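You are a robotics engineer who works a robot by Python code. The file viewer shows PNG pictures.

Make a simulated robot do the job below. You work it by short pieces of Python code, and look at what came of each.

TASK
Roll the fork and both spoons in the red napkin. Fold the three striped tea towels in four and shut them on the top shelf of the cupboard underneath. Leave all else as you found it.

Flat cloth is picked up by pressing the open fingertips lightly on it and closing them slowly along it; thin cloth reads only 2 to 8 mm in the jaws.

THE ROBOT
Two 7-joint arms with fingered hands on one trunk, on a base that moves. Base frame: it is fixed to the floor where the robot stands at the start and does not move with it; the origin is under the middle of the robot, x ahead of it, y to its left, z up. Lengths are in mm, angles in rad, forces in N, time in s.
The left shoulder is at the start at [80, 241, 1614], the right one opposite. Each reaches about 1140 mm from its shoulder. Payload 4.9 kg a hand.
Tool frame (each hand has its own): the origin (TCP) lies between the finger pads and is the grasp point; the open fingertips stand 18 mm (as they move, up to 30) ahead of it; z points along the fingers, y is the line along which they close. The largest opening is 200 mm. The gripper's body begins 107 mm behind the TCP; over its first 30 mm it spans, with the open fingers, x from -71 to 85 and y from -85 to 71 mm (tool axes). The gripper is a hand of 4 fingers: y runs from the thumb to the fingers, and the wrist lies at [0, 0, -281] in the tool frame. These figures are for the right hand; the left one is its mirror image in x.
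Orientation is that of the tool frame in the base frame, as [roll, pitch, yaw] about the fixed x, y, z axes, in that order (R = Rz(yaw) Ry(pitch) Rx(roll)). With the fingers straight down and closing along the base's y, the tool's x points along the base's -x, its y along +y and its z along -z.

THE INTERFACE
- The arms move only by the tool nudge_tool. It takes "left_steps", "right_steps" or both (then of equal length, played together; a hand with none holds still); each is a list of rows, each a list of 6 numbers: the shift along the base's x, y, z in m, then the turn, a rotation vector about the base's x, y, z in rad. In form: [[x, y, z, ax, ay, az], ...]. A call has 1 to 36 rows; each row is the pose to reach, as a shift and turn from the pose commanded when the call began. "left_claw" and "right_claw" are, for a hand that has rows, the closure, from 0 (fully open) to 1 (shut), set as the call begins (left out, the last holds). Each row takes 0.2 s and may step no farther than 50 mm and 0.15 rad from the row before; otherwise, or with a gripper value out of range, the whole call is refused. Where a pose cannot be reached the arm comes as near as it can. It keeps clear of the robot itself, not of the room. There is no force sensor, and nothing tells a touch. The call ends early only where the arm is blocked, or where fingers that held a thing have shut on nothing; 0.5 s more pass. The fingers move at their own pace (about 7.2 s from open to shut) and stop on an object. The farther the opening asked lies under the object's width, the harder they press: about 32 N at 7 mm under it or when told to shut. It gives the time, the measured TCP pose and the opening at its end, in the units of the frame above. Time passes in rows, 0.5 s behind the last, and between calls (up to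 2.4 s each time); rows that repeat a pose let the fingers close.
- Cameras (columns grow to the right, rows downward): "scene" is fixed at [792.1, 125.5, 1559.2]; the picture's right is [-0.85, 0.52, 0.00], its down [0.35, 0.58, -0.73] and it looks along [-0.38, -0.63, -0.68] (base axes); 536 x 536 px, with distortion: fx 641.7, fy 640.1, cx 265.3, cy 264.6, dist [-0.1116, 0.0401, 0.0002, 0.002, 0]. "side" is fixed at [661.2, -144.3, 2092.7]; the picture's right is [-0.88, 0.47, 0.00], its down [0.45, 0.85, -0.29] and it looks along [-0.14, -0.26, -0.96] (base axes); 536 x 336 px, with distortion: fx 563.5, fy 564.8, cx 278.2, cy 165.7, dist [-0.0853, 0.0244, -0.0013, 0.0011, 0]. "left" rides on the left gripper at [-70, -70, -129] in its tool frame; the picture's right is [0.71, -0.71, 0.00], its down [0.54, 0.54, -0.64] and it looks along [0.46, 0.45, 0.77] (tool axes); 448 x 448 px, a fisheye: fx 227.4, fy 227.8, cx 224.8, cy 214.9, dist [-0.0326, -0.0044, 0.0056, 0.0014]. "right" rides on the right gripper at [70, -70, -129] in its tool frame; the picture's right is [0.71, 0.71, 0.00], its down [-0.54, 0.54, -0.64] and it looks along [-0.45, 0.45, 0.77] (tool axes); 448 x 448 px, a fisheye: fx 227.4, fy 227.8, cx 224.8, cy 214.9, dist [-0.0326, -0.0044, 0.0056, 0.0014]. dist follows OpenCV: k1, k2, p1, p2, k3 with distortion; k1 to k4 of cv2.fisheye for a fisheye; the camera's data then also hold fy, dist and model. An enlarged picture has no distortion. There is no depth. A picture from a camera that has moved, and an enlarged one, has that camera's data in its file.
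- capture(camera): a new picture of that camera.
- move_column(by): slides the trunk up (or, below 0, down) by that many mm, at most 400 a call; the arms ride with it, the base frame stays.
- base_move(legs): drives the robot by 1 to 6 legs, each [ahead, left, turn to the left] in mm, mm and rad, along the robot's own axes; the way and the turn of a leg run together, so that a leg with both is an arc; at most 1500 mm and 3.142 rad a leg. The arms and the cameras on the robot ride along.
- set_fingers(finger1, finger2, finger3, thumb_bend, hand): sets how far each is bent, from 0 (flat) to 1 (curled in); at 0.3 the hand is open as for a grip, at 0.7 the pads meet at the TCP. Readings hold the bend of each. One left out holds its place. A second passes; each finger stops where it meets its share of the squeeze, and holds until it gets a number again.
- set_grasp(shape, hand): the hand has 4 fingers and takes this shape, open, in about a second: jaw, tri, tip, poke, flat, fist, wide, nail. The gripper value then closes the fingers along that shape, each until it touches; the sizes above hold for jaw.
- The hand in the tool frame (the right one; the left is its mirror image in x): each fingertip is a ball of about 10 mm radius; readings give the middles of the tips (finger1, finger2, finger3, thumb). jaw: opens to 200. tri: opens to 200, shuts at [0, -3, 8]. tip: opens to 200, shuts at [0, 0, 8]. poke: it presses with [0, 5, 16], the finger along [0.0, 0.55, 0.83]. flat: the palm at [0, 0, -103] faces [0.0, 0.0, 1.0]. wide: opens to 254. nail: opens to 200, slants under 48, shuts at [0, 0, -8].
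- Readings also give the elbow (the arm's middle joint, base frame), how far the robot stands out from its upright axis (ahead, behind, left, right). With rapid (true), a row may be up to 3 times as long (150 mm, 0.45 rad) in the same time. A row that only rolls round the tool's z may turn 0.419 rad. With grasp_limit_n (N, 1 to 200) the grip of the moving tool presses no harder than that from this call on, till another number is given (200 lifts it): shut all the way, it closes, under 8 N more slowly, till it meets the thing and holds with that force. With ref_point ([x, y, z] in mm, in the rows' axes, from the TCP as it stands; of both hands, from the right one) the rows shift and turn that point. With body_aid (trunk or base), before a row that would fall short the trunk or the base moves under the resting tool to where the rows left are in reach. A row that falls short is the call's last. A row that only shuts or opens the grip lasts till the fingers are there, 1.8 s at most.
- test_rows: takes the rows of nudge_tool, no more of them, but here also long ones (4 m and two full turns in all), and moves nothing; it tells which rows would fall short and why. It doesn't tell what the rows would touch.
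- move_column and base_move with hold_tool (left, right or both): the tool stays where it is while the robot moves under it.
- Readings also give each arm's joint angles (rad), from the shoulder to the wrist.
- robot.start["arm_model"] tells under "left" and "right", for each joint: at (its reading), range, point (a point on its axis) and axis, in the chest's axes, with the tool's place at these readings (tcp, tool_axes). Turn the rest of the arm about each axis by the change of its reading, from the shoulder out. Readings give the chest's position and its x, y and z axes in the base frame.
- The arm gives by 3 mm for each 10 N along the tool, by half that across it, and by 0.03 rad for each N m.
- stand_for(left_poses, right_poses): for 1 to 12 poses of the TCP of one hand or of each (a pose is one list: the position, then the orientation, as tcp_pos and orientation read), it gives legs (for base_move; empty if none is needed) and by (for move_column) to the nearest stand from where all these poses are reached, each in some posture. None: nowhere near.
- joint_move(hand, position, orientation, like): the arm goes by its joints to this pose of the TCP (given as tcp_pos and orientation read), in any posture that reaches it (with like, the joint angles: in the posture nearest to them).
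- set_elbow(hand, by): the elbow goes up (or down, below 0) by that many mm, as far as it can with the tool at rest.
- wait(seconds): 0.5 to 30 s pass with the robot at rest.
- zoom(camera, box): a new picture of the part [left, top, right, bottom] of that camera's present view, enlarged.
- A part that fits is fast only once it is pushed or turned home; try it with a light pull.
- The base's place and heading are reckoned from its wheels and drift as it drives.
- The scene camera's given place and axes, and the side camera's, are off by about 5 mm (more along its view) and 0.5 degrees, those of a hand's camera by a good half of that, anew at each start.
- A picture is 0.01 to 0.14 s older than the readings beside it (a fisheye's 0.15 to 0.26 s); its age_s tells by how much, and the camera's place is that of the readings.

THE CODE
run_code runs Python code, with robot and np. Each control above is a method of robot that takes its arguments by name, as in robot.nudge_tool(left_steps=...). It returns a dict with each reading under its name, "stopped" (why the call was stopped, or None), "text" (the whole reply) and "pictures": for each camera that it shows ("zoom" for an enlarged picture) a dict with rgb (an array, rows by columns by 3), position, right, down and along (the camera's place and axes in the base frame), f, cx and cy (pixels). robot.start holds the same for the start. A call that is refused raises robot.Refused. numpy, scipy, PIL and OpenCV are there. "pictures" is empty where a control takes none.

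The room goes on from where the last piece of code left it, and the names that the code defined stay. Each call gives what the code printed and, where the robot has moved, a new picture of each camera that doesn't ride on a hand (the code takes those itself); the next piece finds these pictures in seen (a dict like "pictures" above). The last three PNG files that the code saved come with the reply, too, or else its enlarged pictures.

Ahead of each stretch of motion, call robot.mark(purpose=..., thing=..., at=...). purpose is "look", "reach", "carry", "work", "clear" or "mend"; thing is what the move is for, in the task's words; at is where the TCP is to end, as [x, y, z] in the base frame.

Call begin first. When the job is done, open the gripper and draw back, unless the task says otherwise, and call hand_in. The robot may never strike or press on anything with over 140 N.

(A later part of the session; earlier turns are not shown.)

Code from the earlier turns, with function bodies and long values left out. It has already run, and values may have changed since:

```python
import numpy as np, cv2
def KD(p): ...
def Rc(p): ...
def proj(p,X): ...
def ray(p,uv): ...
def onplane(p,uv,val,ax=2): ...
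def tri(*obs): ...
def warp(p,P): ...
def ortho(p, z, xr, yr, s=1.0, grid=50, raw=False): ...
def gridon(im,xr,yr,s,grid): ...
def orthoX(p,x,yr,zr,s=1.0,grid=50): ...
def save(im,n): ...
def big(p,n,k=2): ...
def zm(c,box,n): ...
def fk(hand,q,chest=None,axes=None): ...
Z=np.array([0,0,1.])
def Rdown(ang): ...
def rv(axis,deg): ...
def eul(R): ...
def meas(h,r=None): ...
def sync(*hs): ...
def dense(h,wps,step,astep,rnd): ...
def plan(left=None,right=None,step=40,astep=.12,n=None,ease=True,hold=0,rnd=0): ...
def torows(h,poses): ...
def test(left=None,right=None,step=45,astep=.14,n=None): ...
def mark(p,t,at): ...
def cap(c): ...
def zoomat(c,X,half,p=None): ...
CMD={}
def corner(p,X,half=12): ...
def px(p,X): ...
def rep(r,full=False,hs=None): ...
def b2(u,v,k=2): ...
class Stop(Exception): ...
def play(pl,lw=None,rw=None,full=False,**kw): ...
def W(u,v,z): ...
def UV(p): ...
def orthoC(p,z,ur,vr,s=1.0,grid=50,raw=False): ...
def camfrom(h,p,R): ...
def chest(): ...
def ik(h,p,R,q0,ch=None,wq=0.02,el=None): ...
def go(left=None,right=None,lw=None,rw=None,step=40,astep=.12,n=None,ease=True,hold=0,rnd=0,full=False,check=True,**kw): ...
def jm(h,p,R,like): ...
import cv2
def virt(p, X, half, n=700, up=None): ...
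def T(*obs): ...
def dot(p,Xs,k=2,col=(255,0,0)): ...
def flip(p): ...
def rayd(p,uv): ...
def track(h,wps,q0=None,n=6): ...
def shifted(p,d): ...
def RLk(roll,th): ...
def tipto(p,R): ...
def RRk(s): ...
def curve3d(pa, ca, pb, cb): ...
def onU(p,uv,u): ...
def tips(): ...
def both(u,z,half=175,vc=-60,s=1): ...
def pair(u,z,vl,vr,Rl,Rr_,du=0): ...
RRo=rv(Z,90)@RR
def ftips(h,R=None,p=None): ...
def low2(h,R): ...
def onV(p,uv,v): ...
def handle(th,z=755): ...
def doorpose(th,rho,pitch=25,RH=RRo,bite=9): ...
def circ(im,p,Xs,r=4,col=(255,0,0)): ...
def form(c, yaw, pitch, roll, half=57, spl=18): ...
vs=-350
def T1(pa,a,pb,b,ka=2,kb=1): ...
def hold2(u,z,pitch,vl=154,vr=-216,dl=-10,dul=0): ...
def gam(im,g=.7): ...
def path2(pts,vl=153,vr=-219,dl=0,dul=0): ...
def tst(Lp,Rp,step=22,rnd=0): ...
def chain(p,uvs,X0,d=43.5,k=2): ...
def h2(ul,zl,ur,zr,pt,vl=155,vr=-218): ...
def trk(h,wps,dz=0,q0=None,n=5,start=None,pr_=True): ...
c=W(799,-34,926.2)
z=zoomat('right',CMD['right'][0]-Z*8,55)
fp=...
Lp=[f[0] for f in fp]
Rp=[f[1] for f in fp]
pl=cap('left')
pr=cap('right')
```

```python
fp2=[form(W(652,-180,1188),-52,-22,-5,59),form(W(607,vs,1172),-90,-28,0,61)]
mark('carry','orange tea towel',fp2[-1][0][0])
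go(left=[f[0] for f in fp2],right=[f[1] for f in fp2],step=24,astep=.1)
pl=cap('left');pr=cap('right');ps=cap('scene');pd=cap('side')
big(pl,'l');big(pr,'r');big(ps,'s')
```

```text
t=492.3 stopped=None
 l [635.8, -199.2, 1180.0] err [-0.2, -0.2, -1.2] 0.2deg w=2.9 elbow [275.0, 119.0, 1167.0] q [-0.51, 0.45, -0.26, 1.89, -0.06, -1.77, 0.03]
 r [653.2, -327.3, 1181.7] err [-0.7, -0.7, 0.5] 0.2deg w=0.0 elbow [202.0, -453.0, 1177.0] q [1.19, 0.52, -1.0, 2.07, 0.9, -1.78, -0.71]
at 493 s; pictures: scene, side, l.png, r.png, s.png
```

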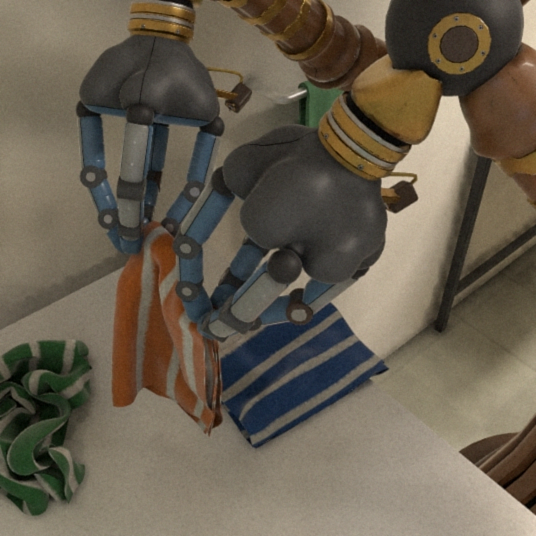

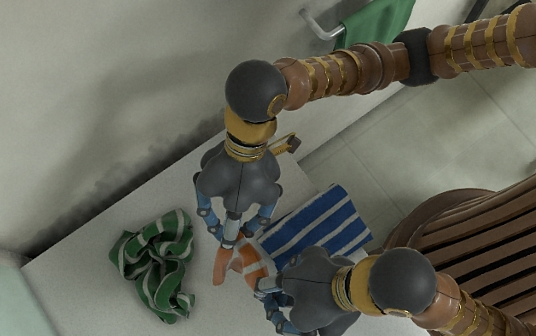

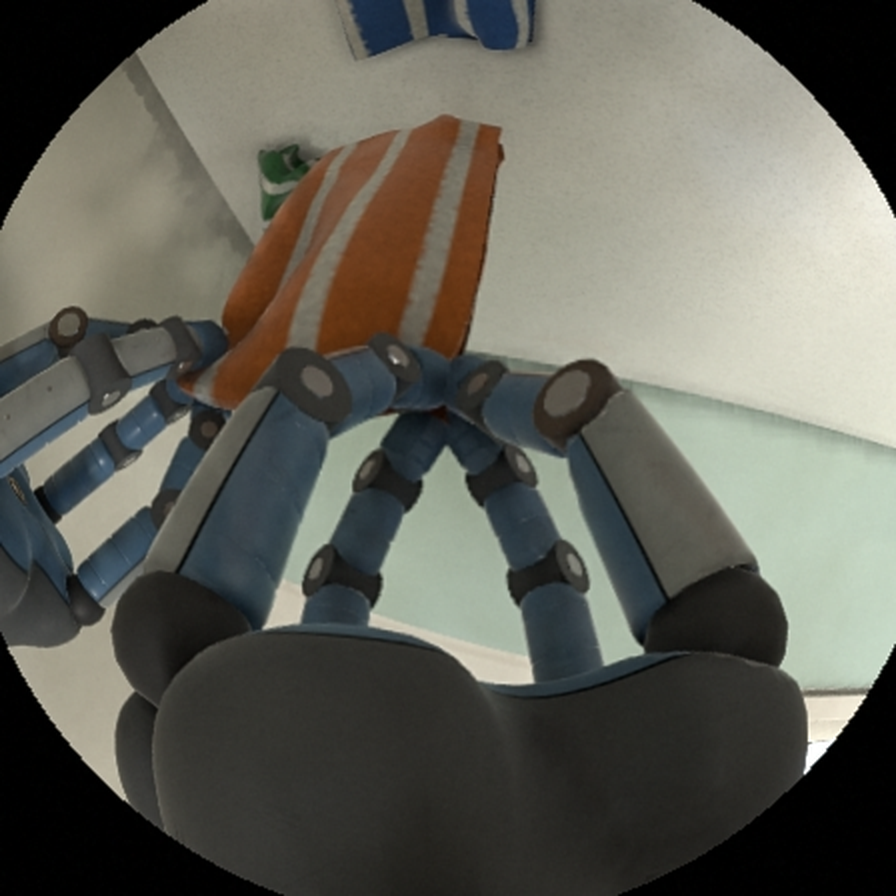

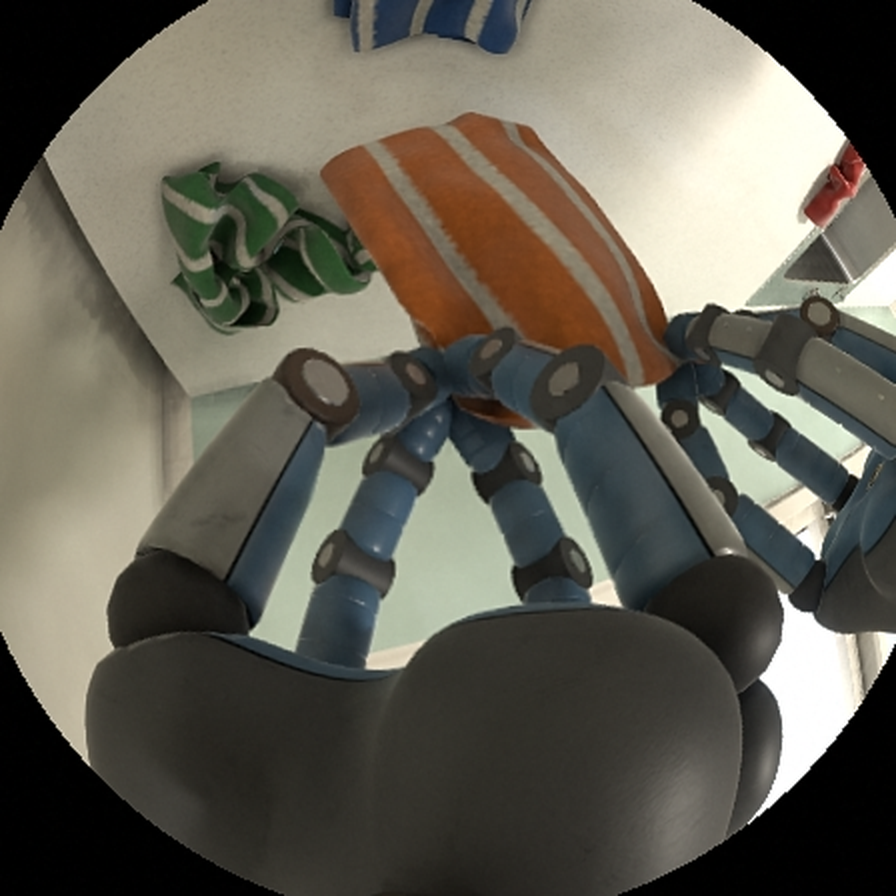

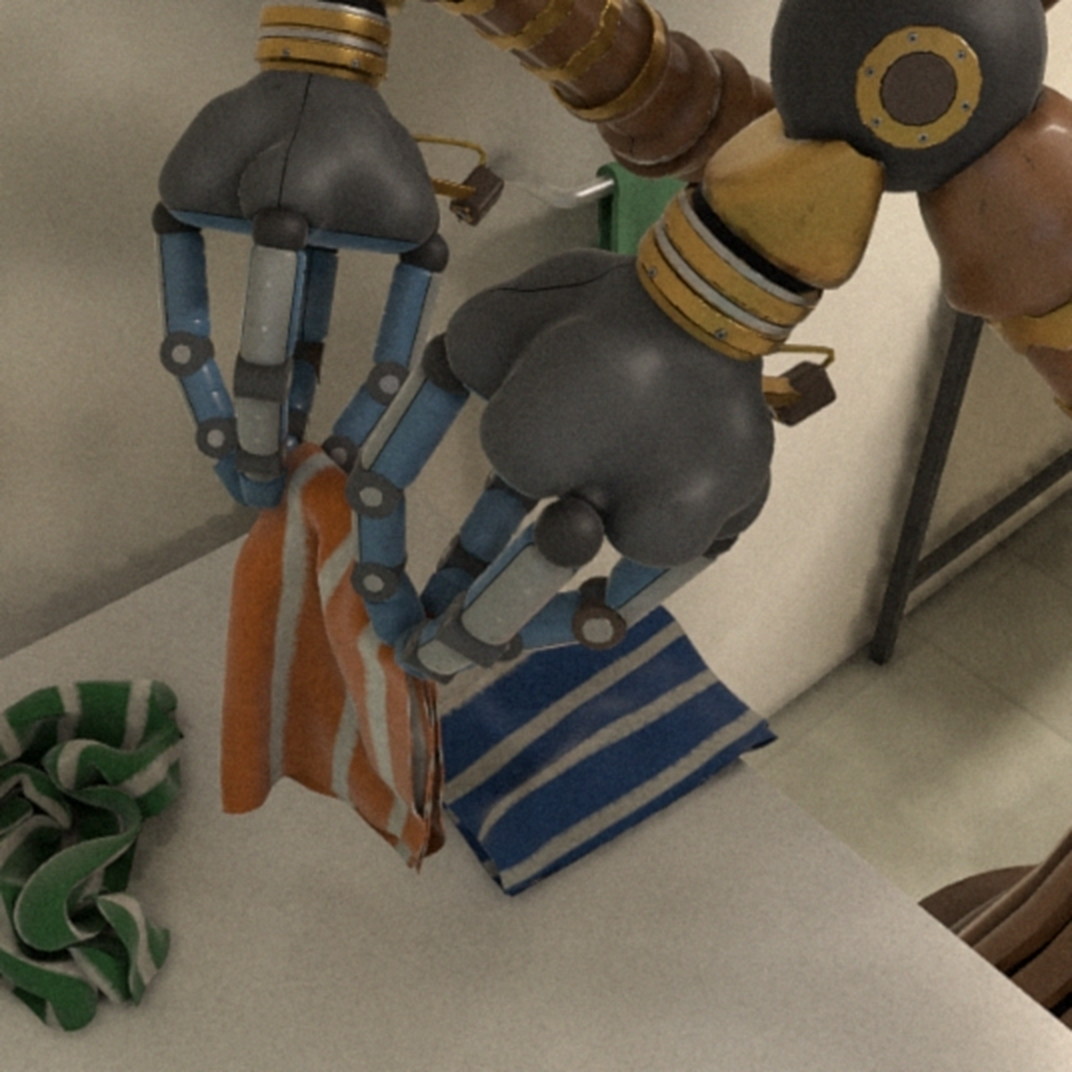

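```python
def TT(*o):
    r=T(*o);return UV(r[0]).round(),r[1]
print('R bot',TT((pr,(322,170)),(ps,(224,810))))
print('L bot near',TT((pl,(501,127)),(ps,(441,848))),'far',TT((pl,(503,158)),(ps,(419,868))))
print('mid',TT((pl,(446,115)),(pr,(520,123))))
print('blue far R',TT((pl,(357,58)),(pr,(355,51))),'far L',TT((pl,(520,48)),(pr,(507,53))),TT((pl,(530,42)),(ps,(510,895))))
print('blue near L',UV(onplane(ps,b2(777,738),912)).round(),'near R',UV(onplane(pd,(337,183),912)).round(),UV(onplane(pd,(373,238),912)).round())
save(orthoC(ps,916,(320,680),(-500,-220),2.2),'a')
```

```text
R bot (array([ 665., -438.,  929.]), [0.3, 0.3])
L bot near (array([ 600., -307.,  983.]), [1.1, 1.1]) far (array([ 619., -303.,  991.]), [3.8, 3.8])
mid (array([ 575., -330., 1020.]), [1.9, 1.9])
blue far R (array([ 556., -416.,  943.]), [0.5, 0.5]) far L (array([ 562., -303.,  925.]), [0.2, 0.2]) (array([ 561., -298.,  907.]), [0.7, 0.7])
blue near L [ 362. -276.  912.] near R [ 344. -418.  912.] [ 356. -278.  912.]
at 493 s; pictures: a.png
```

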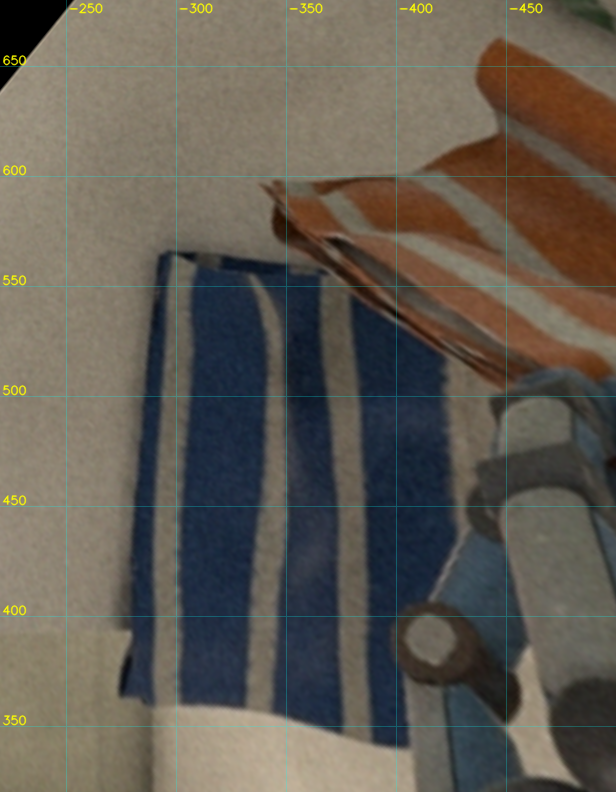

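```python
lay=[(592,1130,-29),(530,1092,-31),(452,1028,-33),(400,978,-35),(368,947,-36)]
fl=[form(W(u,vs,z),-90,pt,0,63) for u,z,pt in lay]
print(tst([f[0] for f in fl],[f[1] for f in fl],18))
mark('carry','orange tea towel',fl[-1][0][0])
go(left=[f[0] for f in fl[:2]]+[form(W(490,vs,1060),-90,-32,0,63)[0]],right=[f[1] for f in fl[:2]]+[form(W(490,vs,1060),-90,-32,0,63)[1]],step=16)
pl=cap('left');pr=cap('right');ps=cap('scene')
big(pl,'l');big(pr,'r')
z=zoomat('scene',W(520,vs,960),170);save(gam(cv2.resize(z['rgb'],None,fx=1.6,fy=1.6,interpolation=cv2.INTER_CUBIC),.8),'sz')
```

```text
every row is in reach
t=495.6 stopped=None
 l [519.2, -213.8, 1068.2] err [-0.0, -0.4, -0.7] 0.1deg w=2.9 elbow [160.0, 168.0, 1117.0] q [-0.6, 0.15, -0.38, 1.97, -0.27, -1.57, 0.17]
 r [536.7, -345.6, 1069.4] err [-1.0, -0.7, 0.5] 0.5deg w=0.0 elbow [113.0, -224.0, 1106.0] q [1.54, -0.09, -0.92, 2.2, 0.58, -1.91, -1.38]
at 496 s; pictures: scene, side, l.png, r.png, sz.png
```

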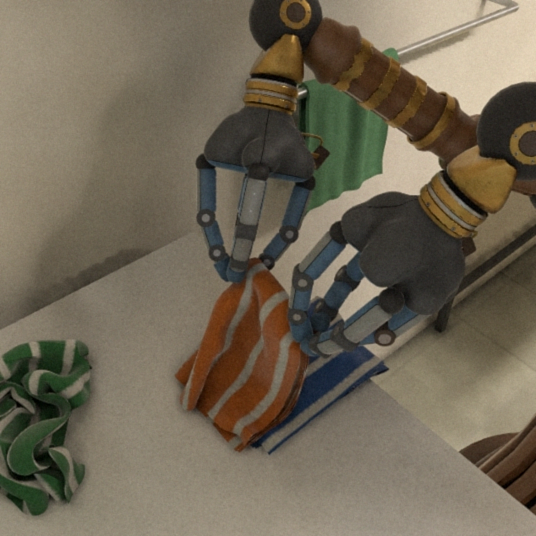

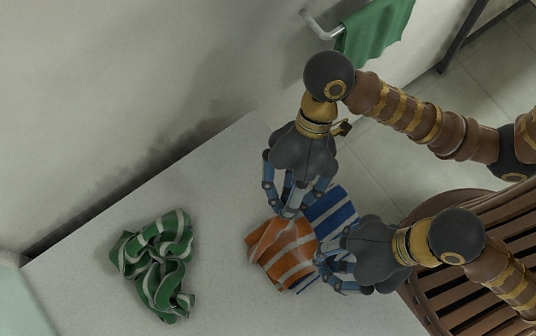

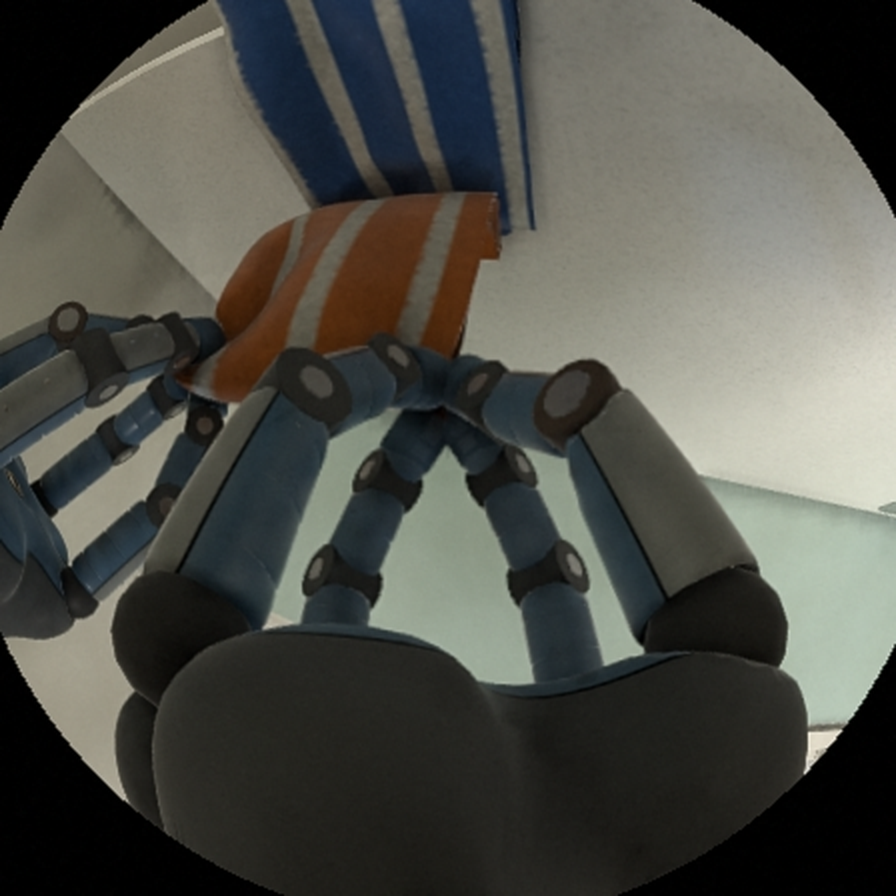

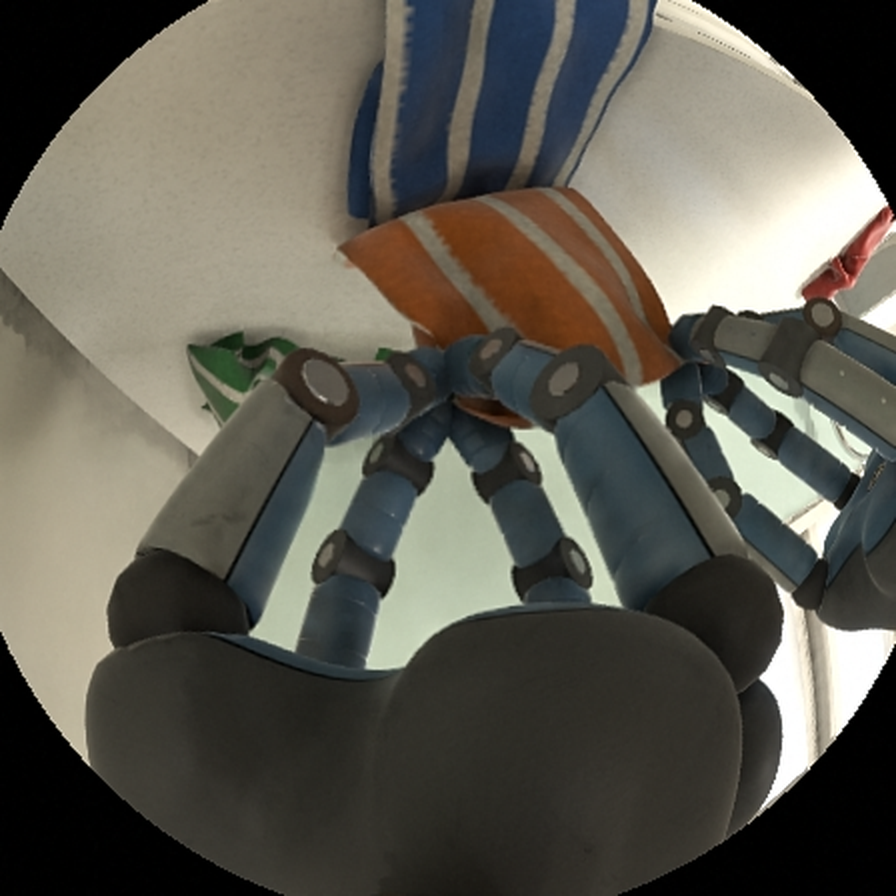

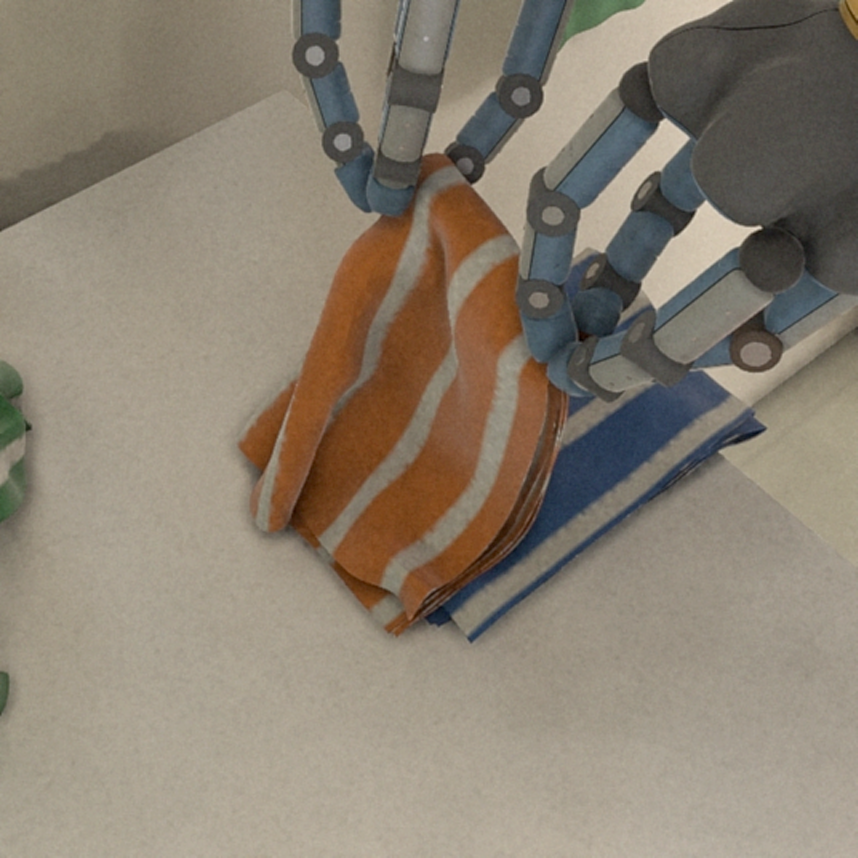

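```python
fl=[form(W(u,vs+2,z),-90,pt,0,65) for u,z,pt in lay[2:]]
go(left=[f[0] for f in fl],right=[f[1] for f in fl],step=14)
pl=cap('left');pr=cap('right');ps=cap('scene')
big(pl,'l');big(pr,'r')
z=zoomat('scene',W(470,vs,930),150);save(gam(cv2.resize(z['rgb'],None,fx=1.6,fy=1.6,interpolation=cv2.INTER_CUBIC),.8),'sz')
```

```text
t=499.3 stopped=None
 l [397.0, -226.4, 954.6] err [-0.2, 0.1, -0.9] 0.2deg w=2.9 elbow [76.0, 219.0, 1105.0] q [-0.7, -0.06, -0.49, 1.88, -0.53, -1.35, 0.43]
 r [415.4, -361.9, 956.4] err [-0.9, 0.1, 0.9] 0.3deg w=0.0 elbow [79.0, -103.0, 1126.0] q [1.44, -0.39, -0.4, 2.15, 0.56, -1.84, -1.96]
at 499 s; pictures: scene, side, l.png, r.png, sz.png
```

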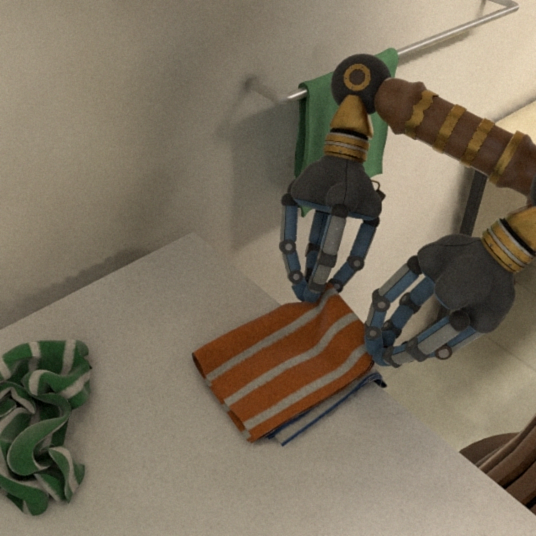

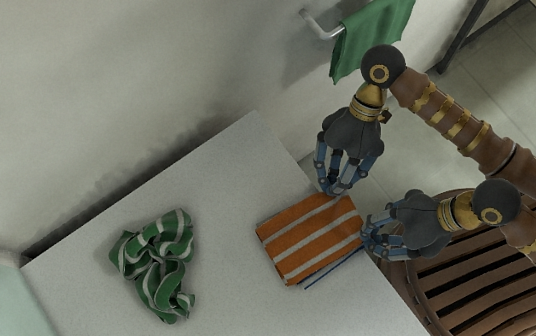

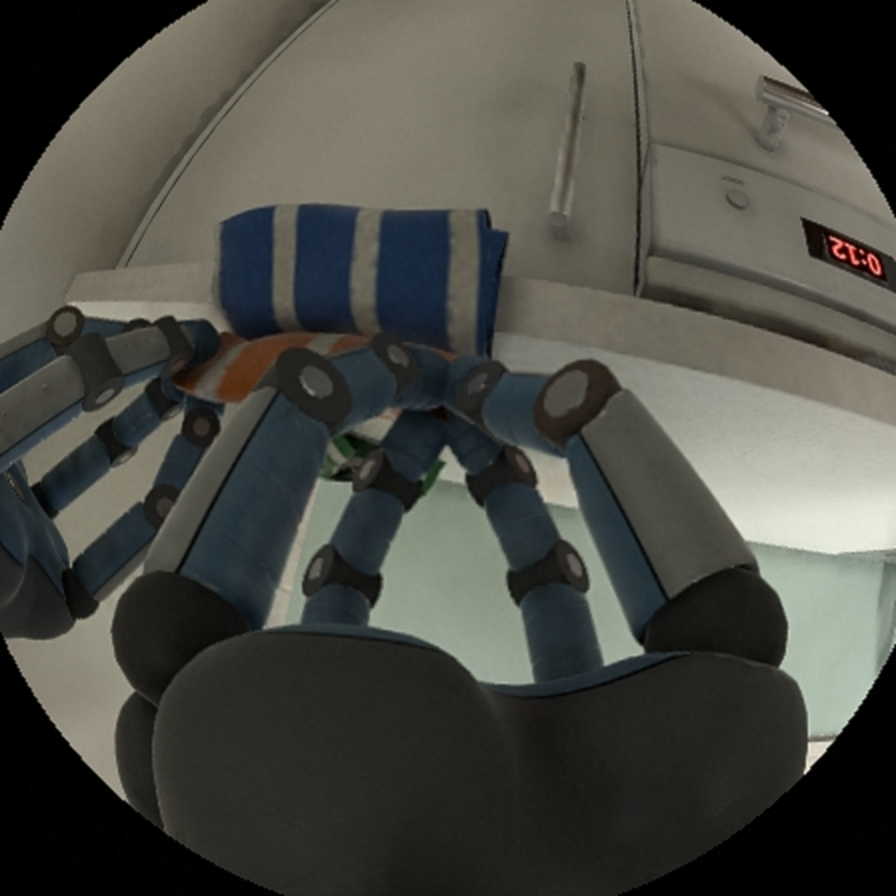

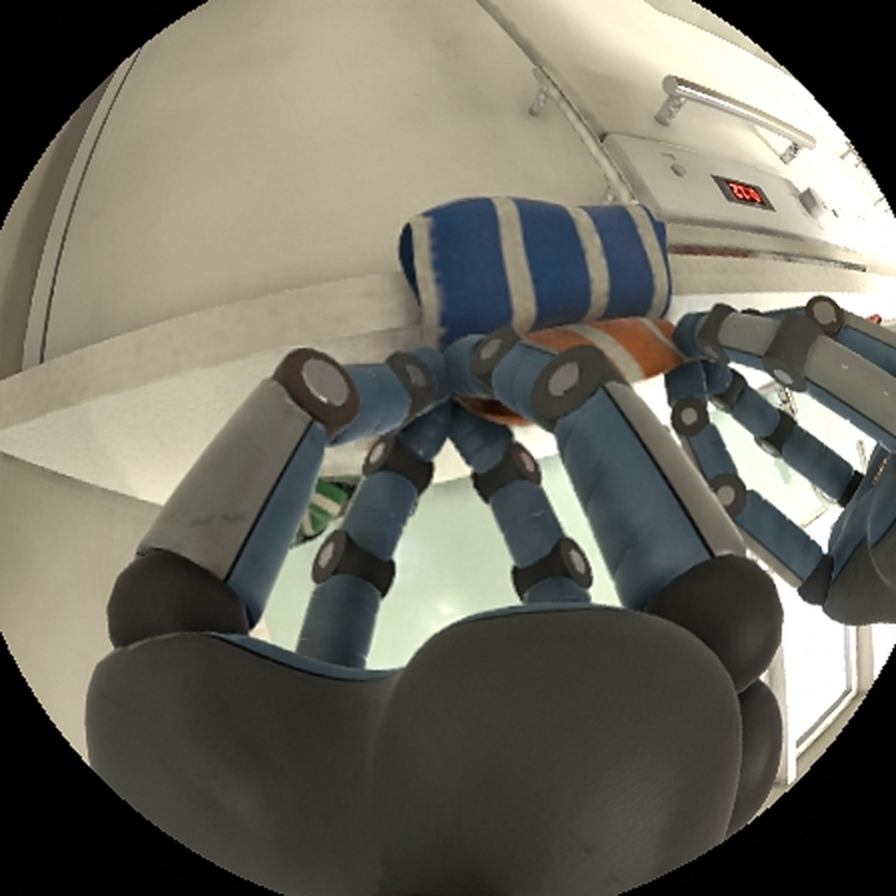

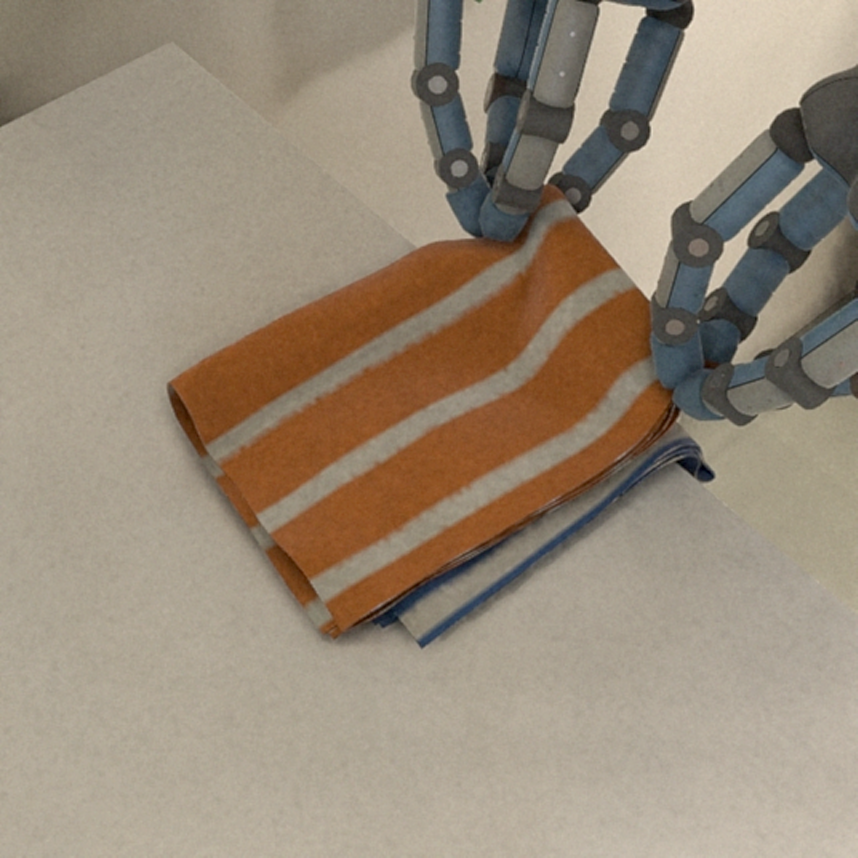

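```python
pd=cap('side')
print('blue droop R',TT((pl,(222,222)),(pr,(412,222))),' stripe',TT((pl,(284,205)),(pr,(505,197))),' L',TT((pl,(488,210)),(pr,(640,205))))
a=np.array(orthoC(ps,918,(300,640),(-500,-220),2.0));b=np.array(orthoC(pd,918,(300,640),(-500,-220),2.0))
save(np.hstack([a,b]),'a')
```

```text
blue droop R (array([ 342., -416.,  884.]), [0.7, 0.7])  stripe (array([ 339., -376.,  877.]), [0.5, 0.5])  L (array([ 356., -284.,  864.]), [0.5, 0.5])
at 499 s; pictures: a.png
```

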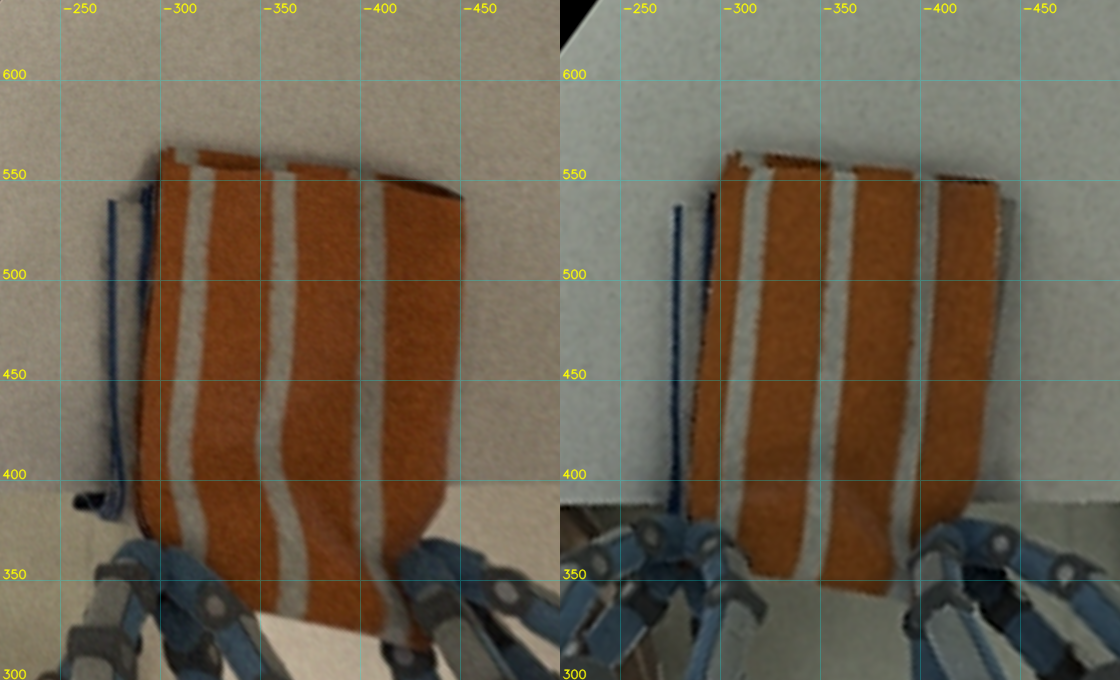

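```python
pL,R_L=CMD['left'];pR,R_R=CMD['right']
mark('clear','orange tea towel',pL+W(0,60,70))
go(left=[(pL+W(0,3,2),R_L)],right=[(pR+W(0,-3,2),R_R)],lw=48,rw=48,n=8,ease=False)
Lp=[(pL+W(-3,28,14),R_L),(pL+W(0,50,45),R_L),(pL+W(20,70,90),R_L)]
Rp=[(pR+W(-10,-28,6),R_R),(pR+W(-6,-46,35),R_R),(pR+W(20,-50,90),R_R)]
print(tst(Lp,Rp,14))
z=zoomat('scene',W(400,vs,930),130);save(gam(cv2.resize(z['rgb'],None,fx=1.6,fy=1.6,interpolation=cv2.INTER_CUBIC),.8),'sz')
pl=cap('left');pr=cap('right');big(pl,'l');big(pr,'r')
```

```text
t=501.6 stopped=None
 l [396.6, -223.0, 956.5] err [-0.2, 0.5, -1.0] 0.2deg w=47.5 elbow [74.0, 221.0, 1105.0] q [-0.7, -0.06, -0.49, 1.89, -0.53, -1.35, 0.42]
 r [415.6, -365.4, 957.7] err [-1.1, -0.4, 0.2] 0.3deg w=48.3 elbow [79.0, -107.0, 1125.0] q [1.45, -0.39, -0.4, 2.15, 0.57, -1.85, -1.95]
every row is in reach
at 502 s; pictures: scene, side, sz.png, l.png, r.png
```

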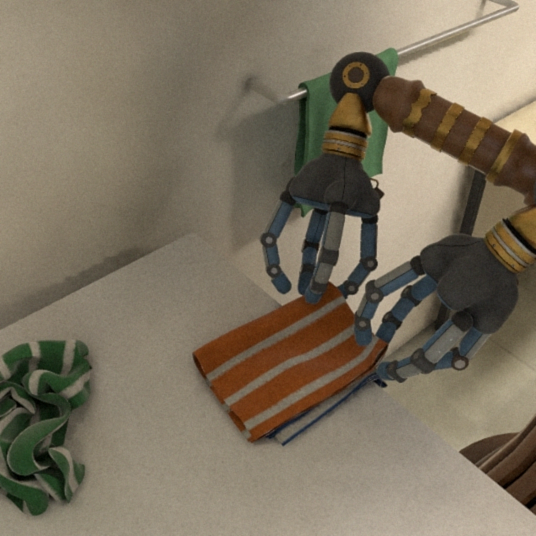

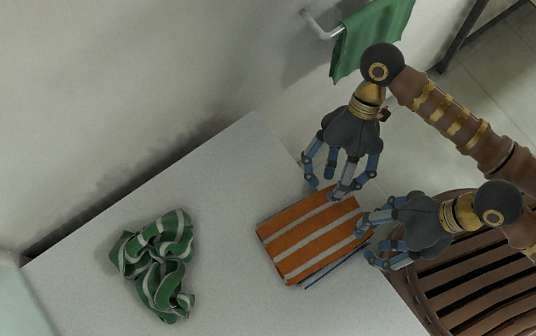

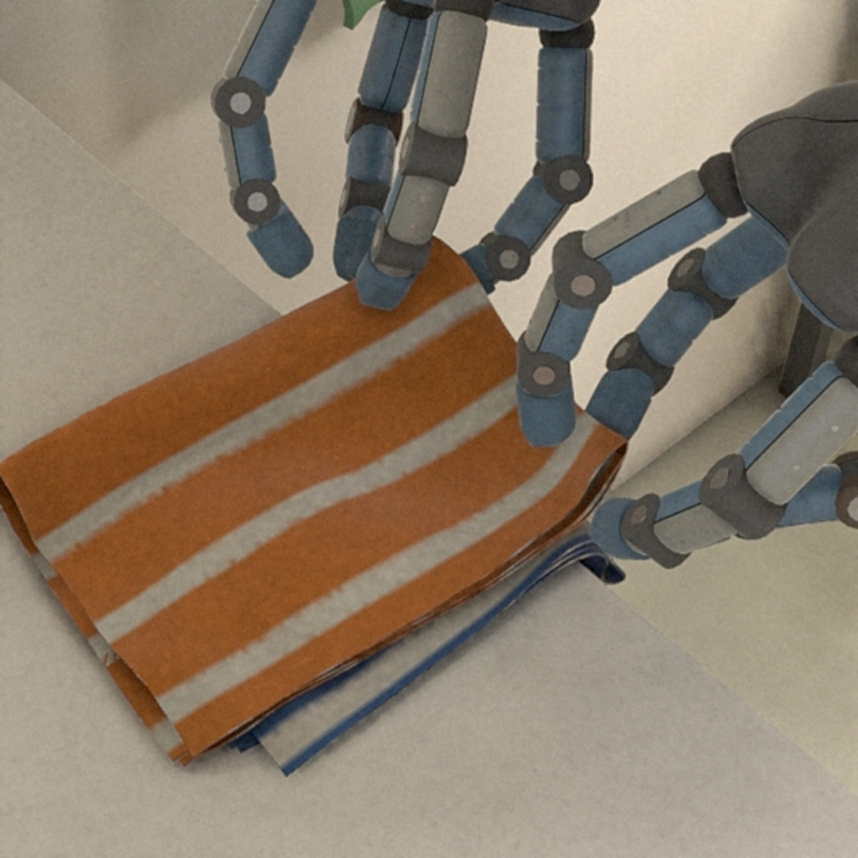

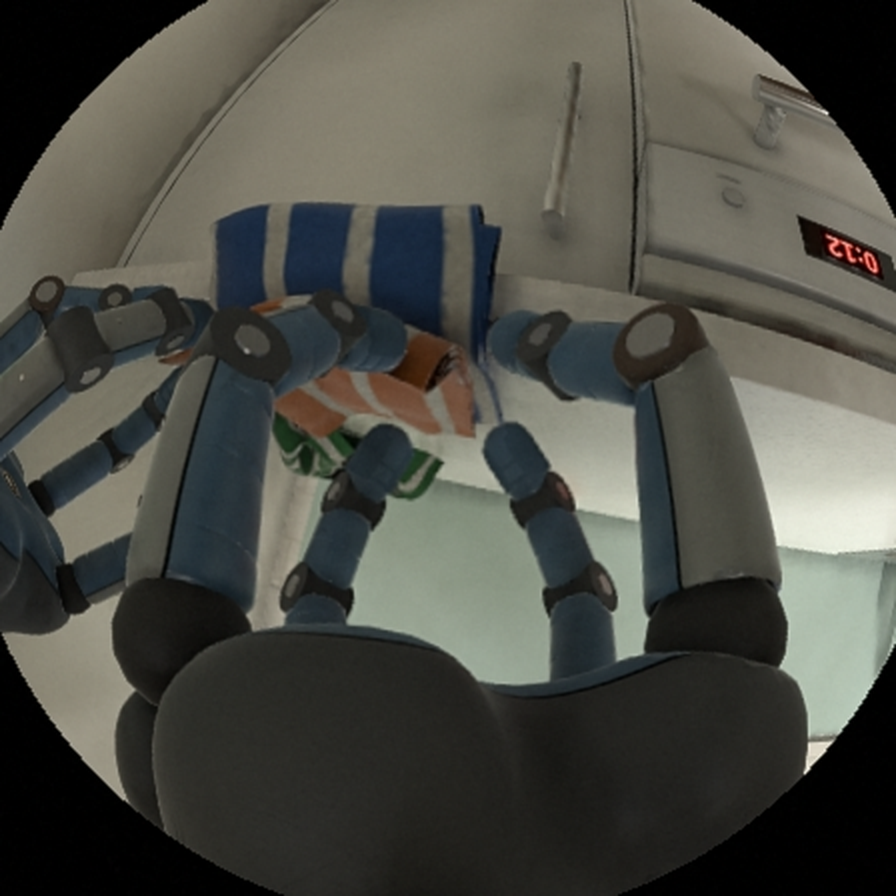

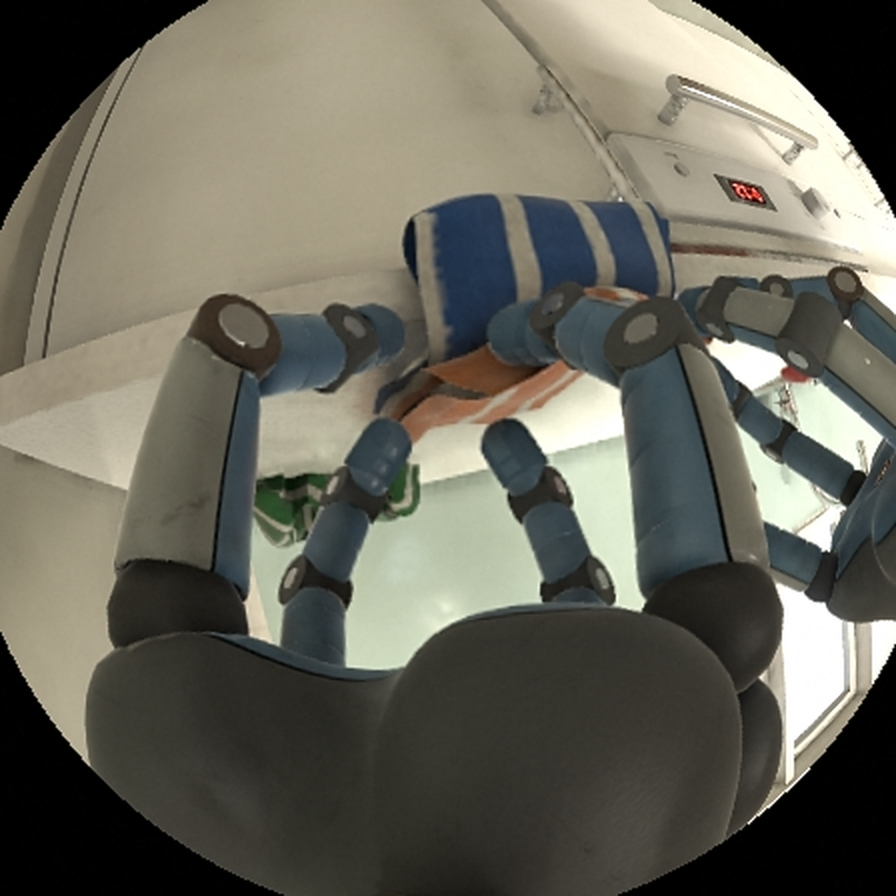

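```python
pL,R_L=CMD['left'];pR,R_R=CMD['right']
for bl,br in [(-16,-16),(-12,-16),(-8,-14),(-4,-12)]:
    Lp=[(pL+W(bl,18,3),R_L),(pL+W(bl,44,14),R_L),(pL+W(0,62,50),R_L),(pL+W(20,75,90),R_L)]
    Rp=[(pR+W(br,-16,2),R_R),(pR+W(br,-40,12),R_R),(pR+W(0,-52,48),R_R),(pR+W(20,-52,90),R_R)]
    t=tst(Lp,Rp,14);print(bl,br,t)
    if 'every row' in t: break
go(left=Lp,right=Rp,step=14)
z=zoomat('scene',W(450,vs,930),150);save(gam(cv2.resize(z['rgb'],None,fx=1.6,fy=1.6,interpolation=cv2.INTER_CUBIC),.8),'sz')
pl=cap('left');pr=cap('right');big(pl,'l');big(pr,'r')
```

```text
-16 -16 every row is in reach
t=504.4 stopped=None
 l [406.3, -146.4, 1047.1] err [0.1, 0.1, -0.4] 0.2deg w=47.5 elbow [42.0, 249.0, 1106.0] q [-0.65, -0.16, -0.42, 2.21, -0.48, -1.49, 0.19]
 r [442.8, -414.0, 1048.4] err [-0.9, -0.3, 0.9] 0.2deg w=48.3 elbow [93.0, -196.0, 1107.0] q [1.44, -0.18, -0.47, 2.22, 0.69, -2.0, -1.69]
at 504 s; pictures: scene, side, sz.png, l.png, r.png
```

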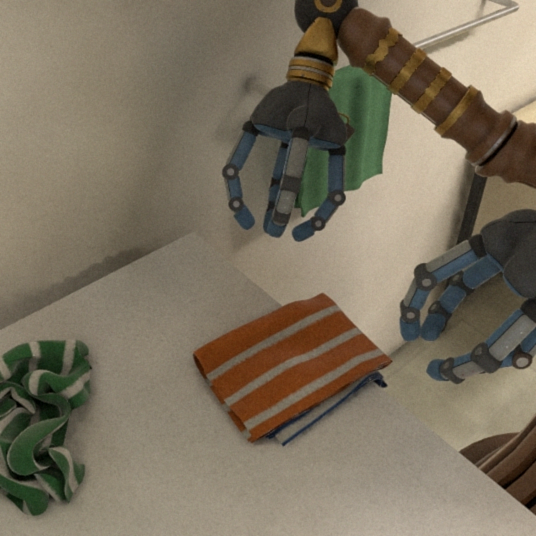

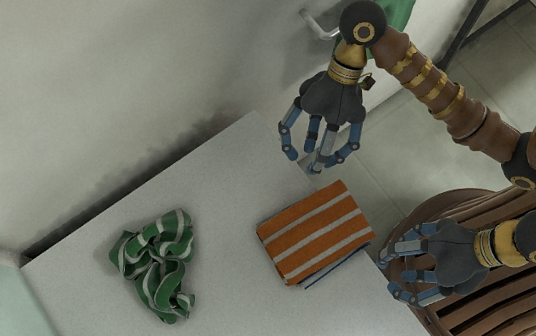

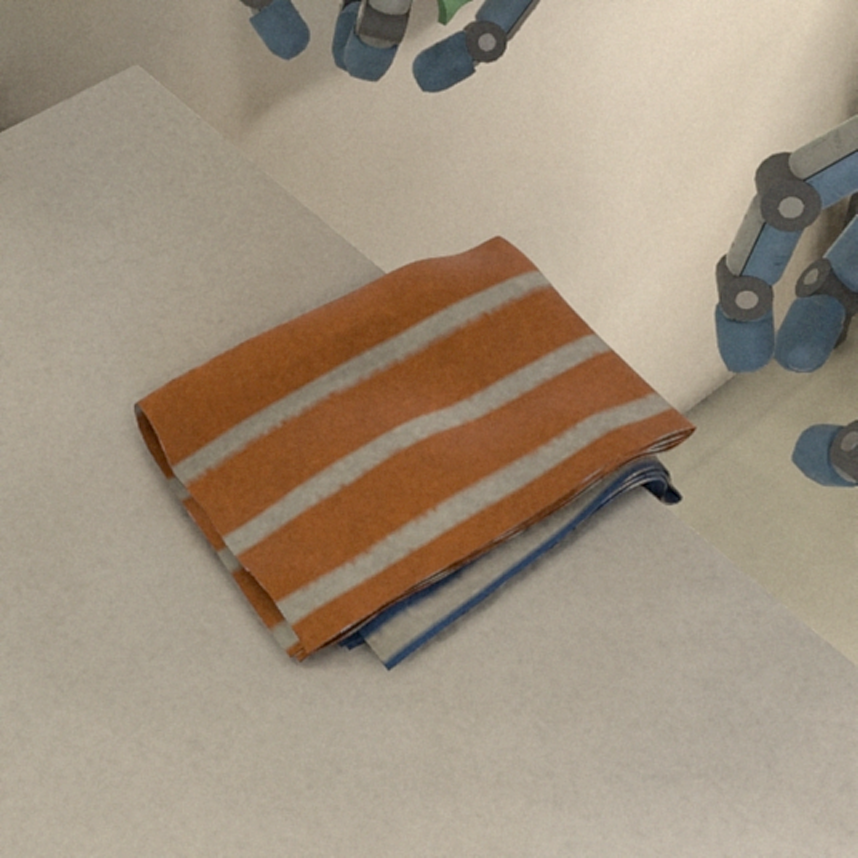

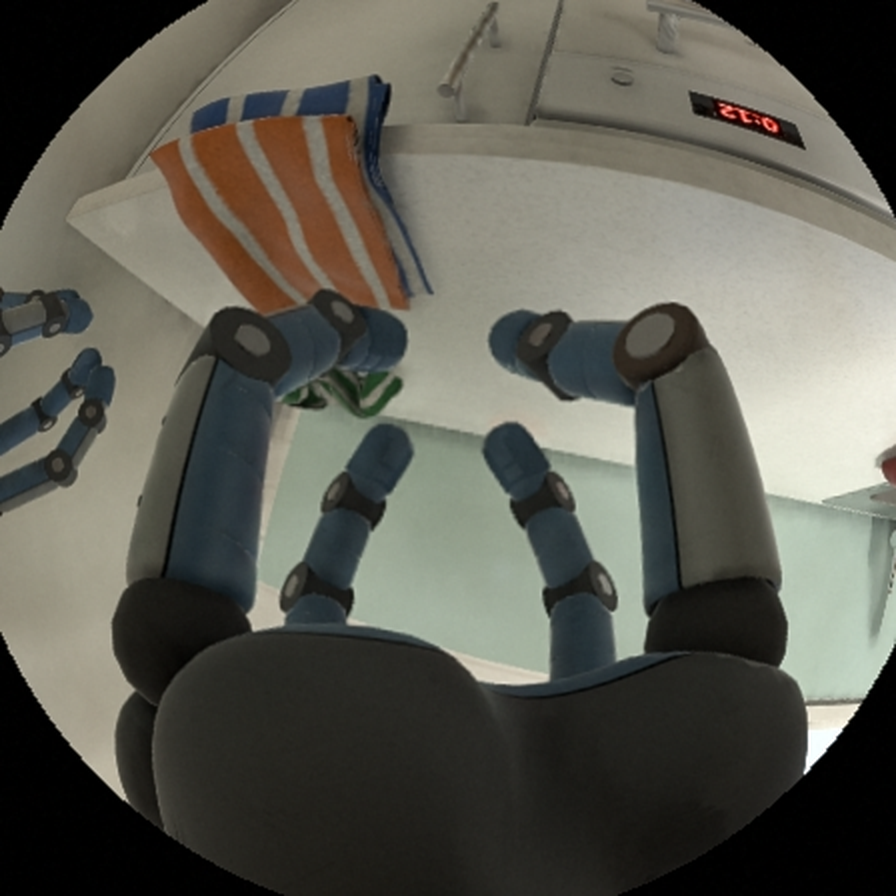

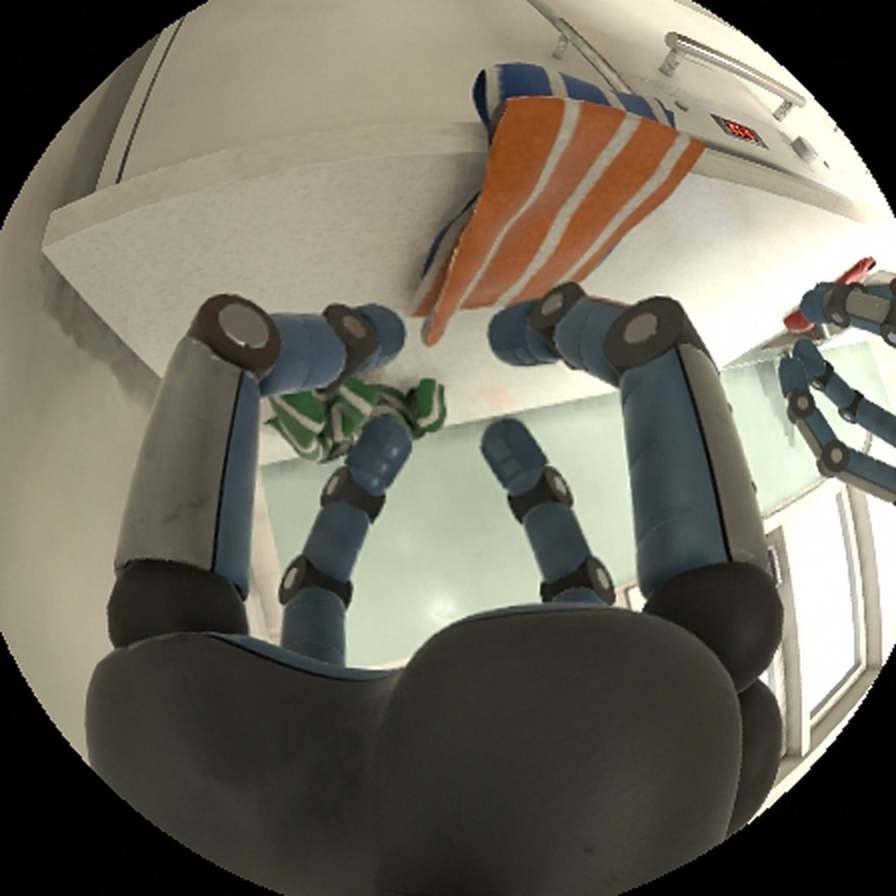

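```python
G=W(735,-480,930)
zs=zoomat('scene',G,135);zd=zoomat('side',G,135)
ZS=zs;ZD=zd
print(zs['rgb'].shape,zd['rgb'].shape)
save(gam(cv2.resize(zs['rgb'],None,fx=2,fy=2,interpolation=cv2.INTER_CUBIC),.62),'a')
save(gam(cv2.resize(zd['rgb'],None,fx=2,fy=2,interpolation=cv2.INTER_CUBIC),.62),'b')
save(gam(np.array(orthoC(zd,925,(610,860),(-620,-340),3.4)),.65),'c')
```

```text
(536, 536, 3) (332, 536, 3)
at 504 s; pictures: a.png, b.png, c.png
```

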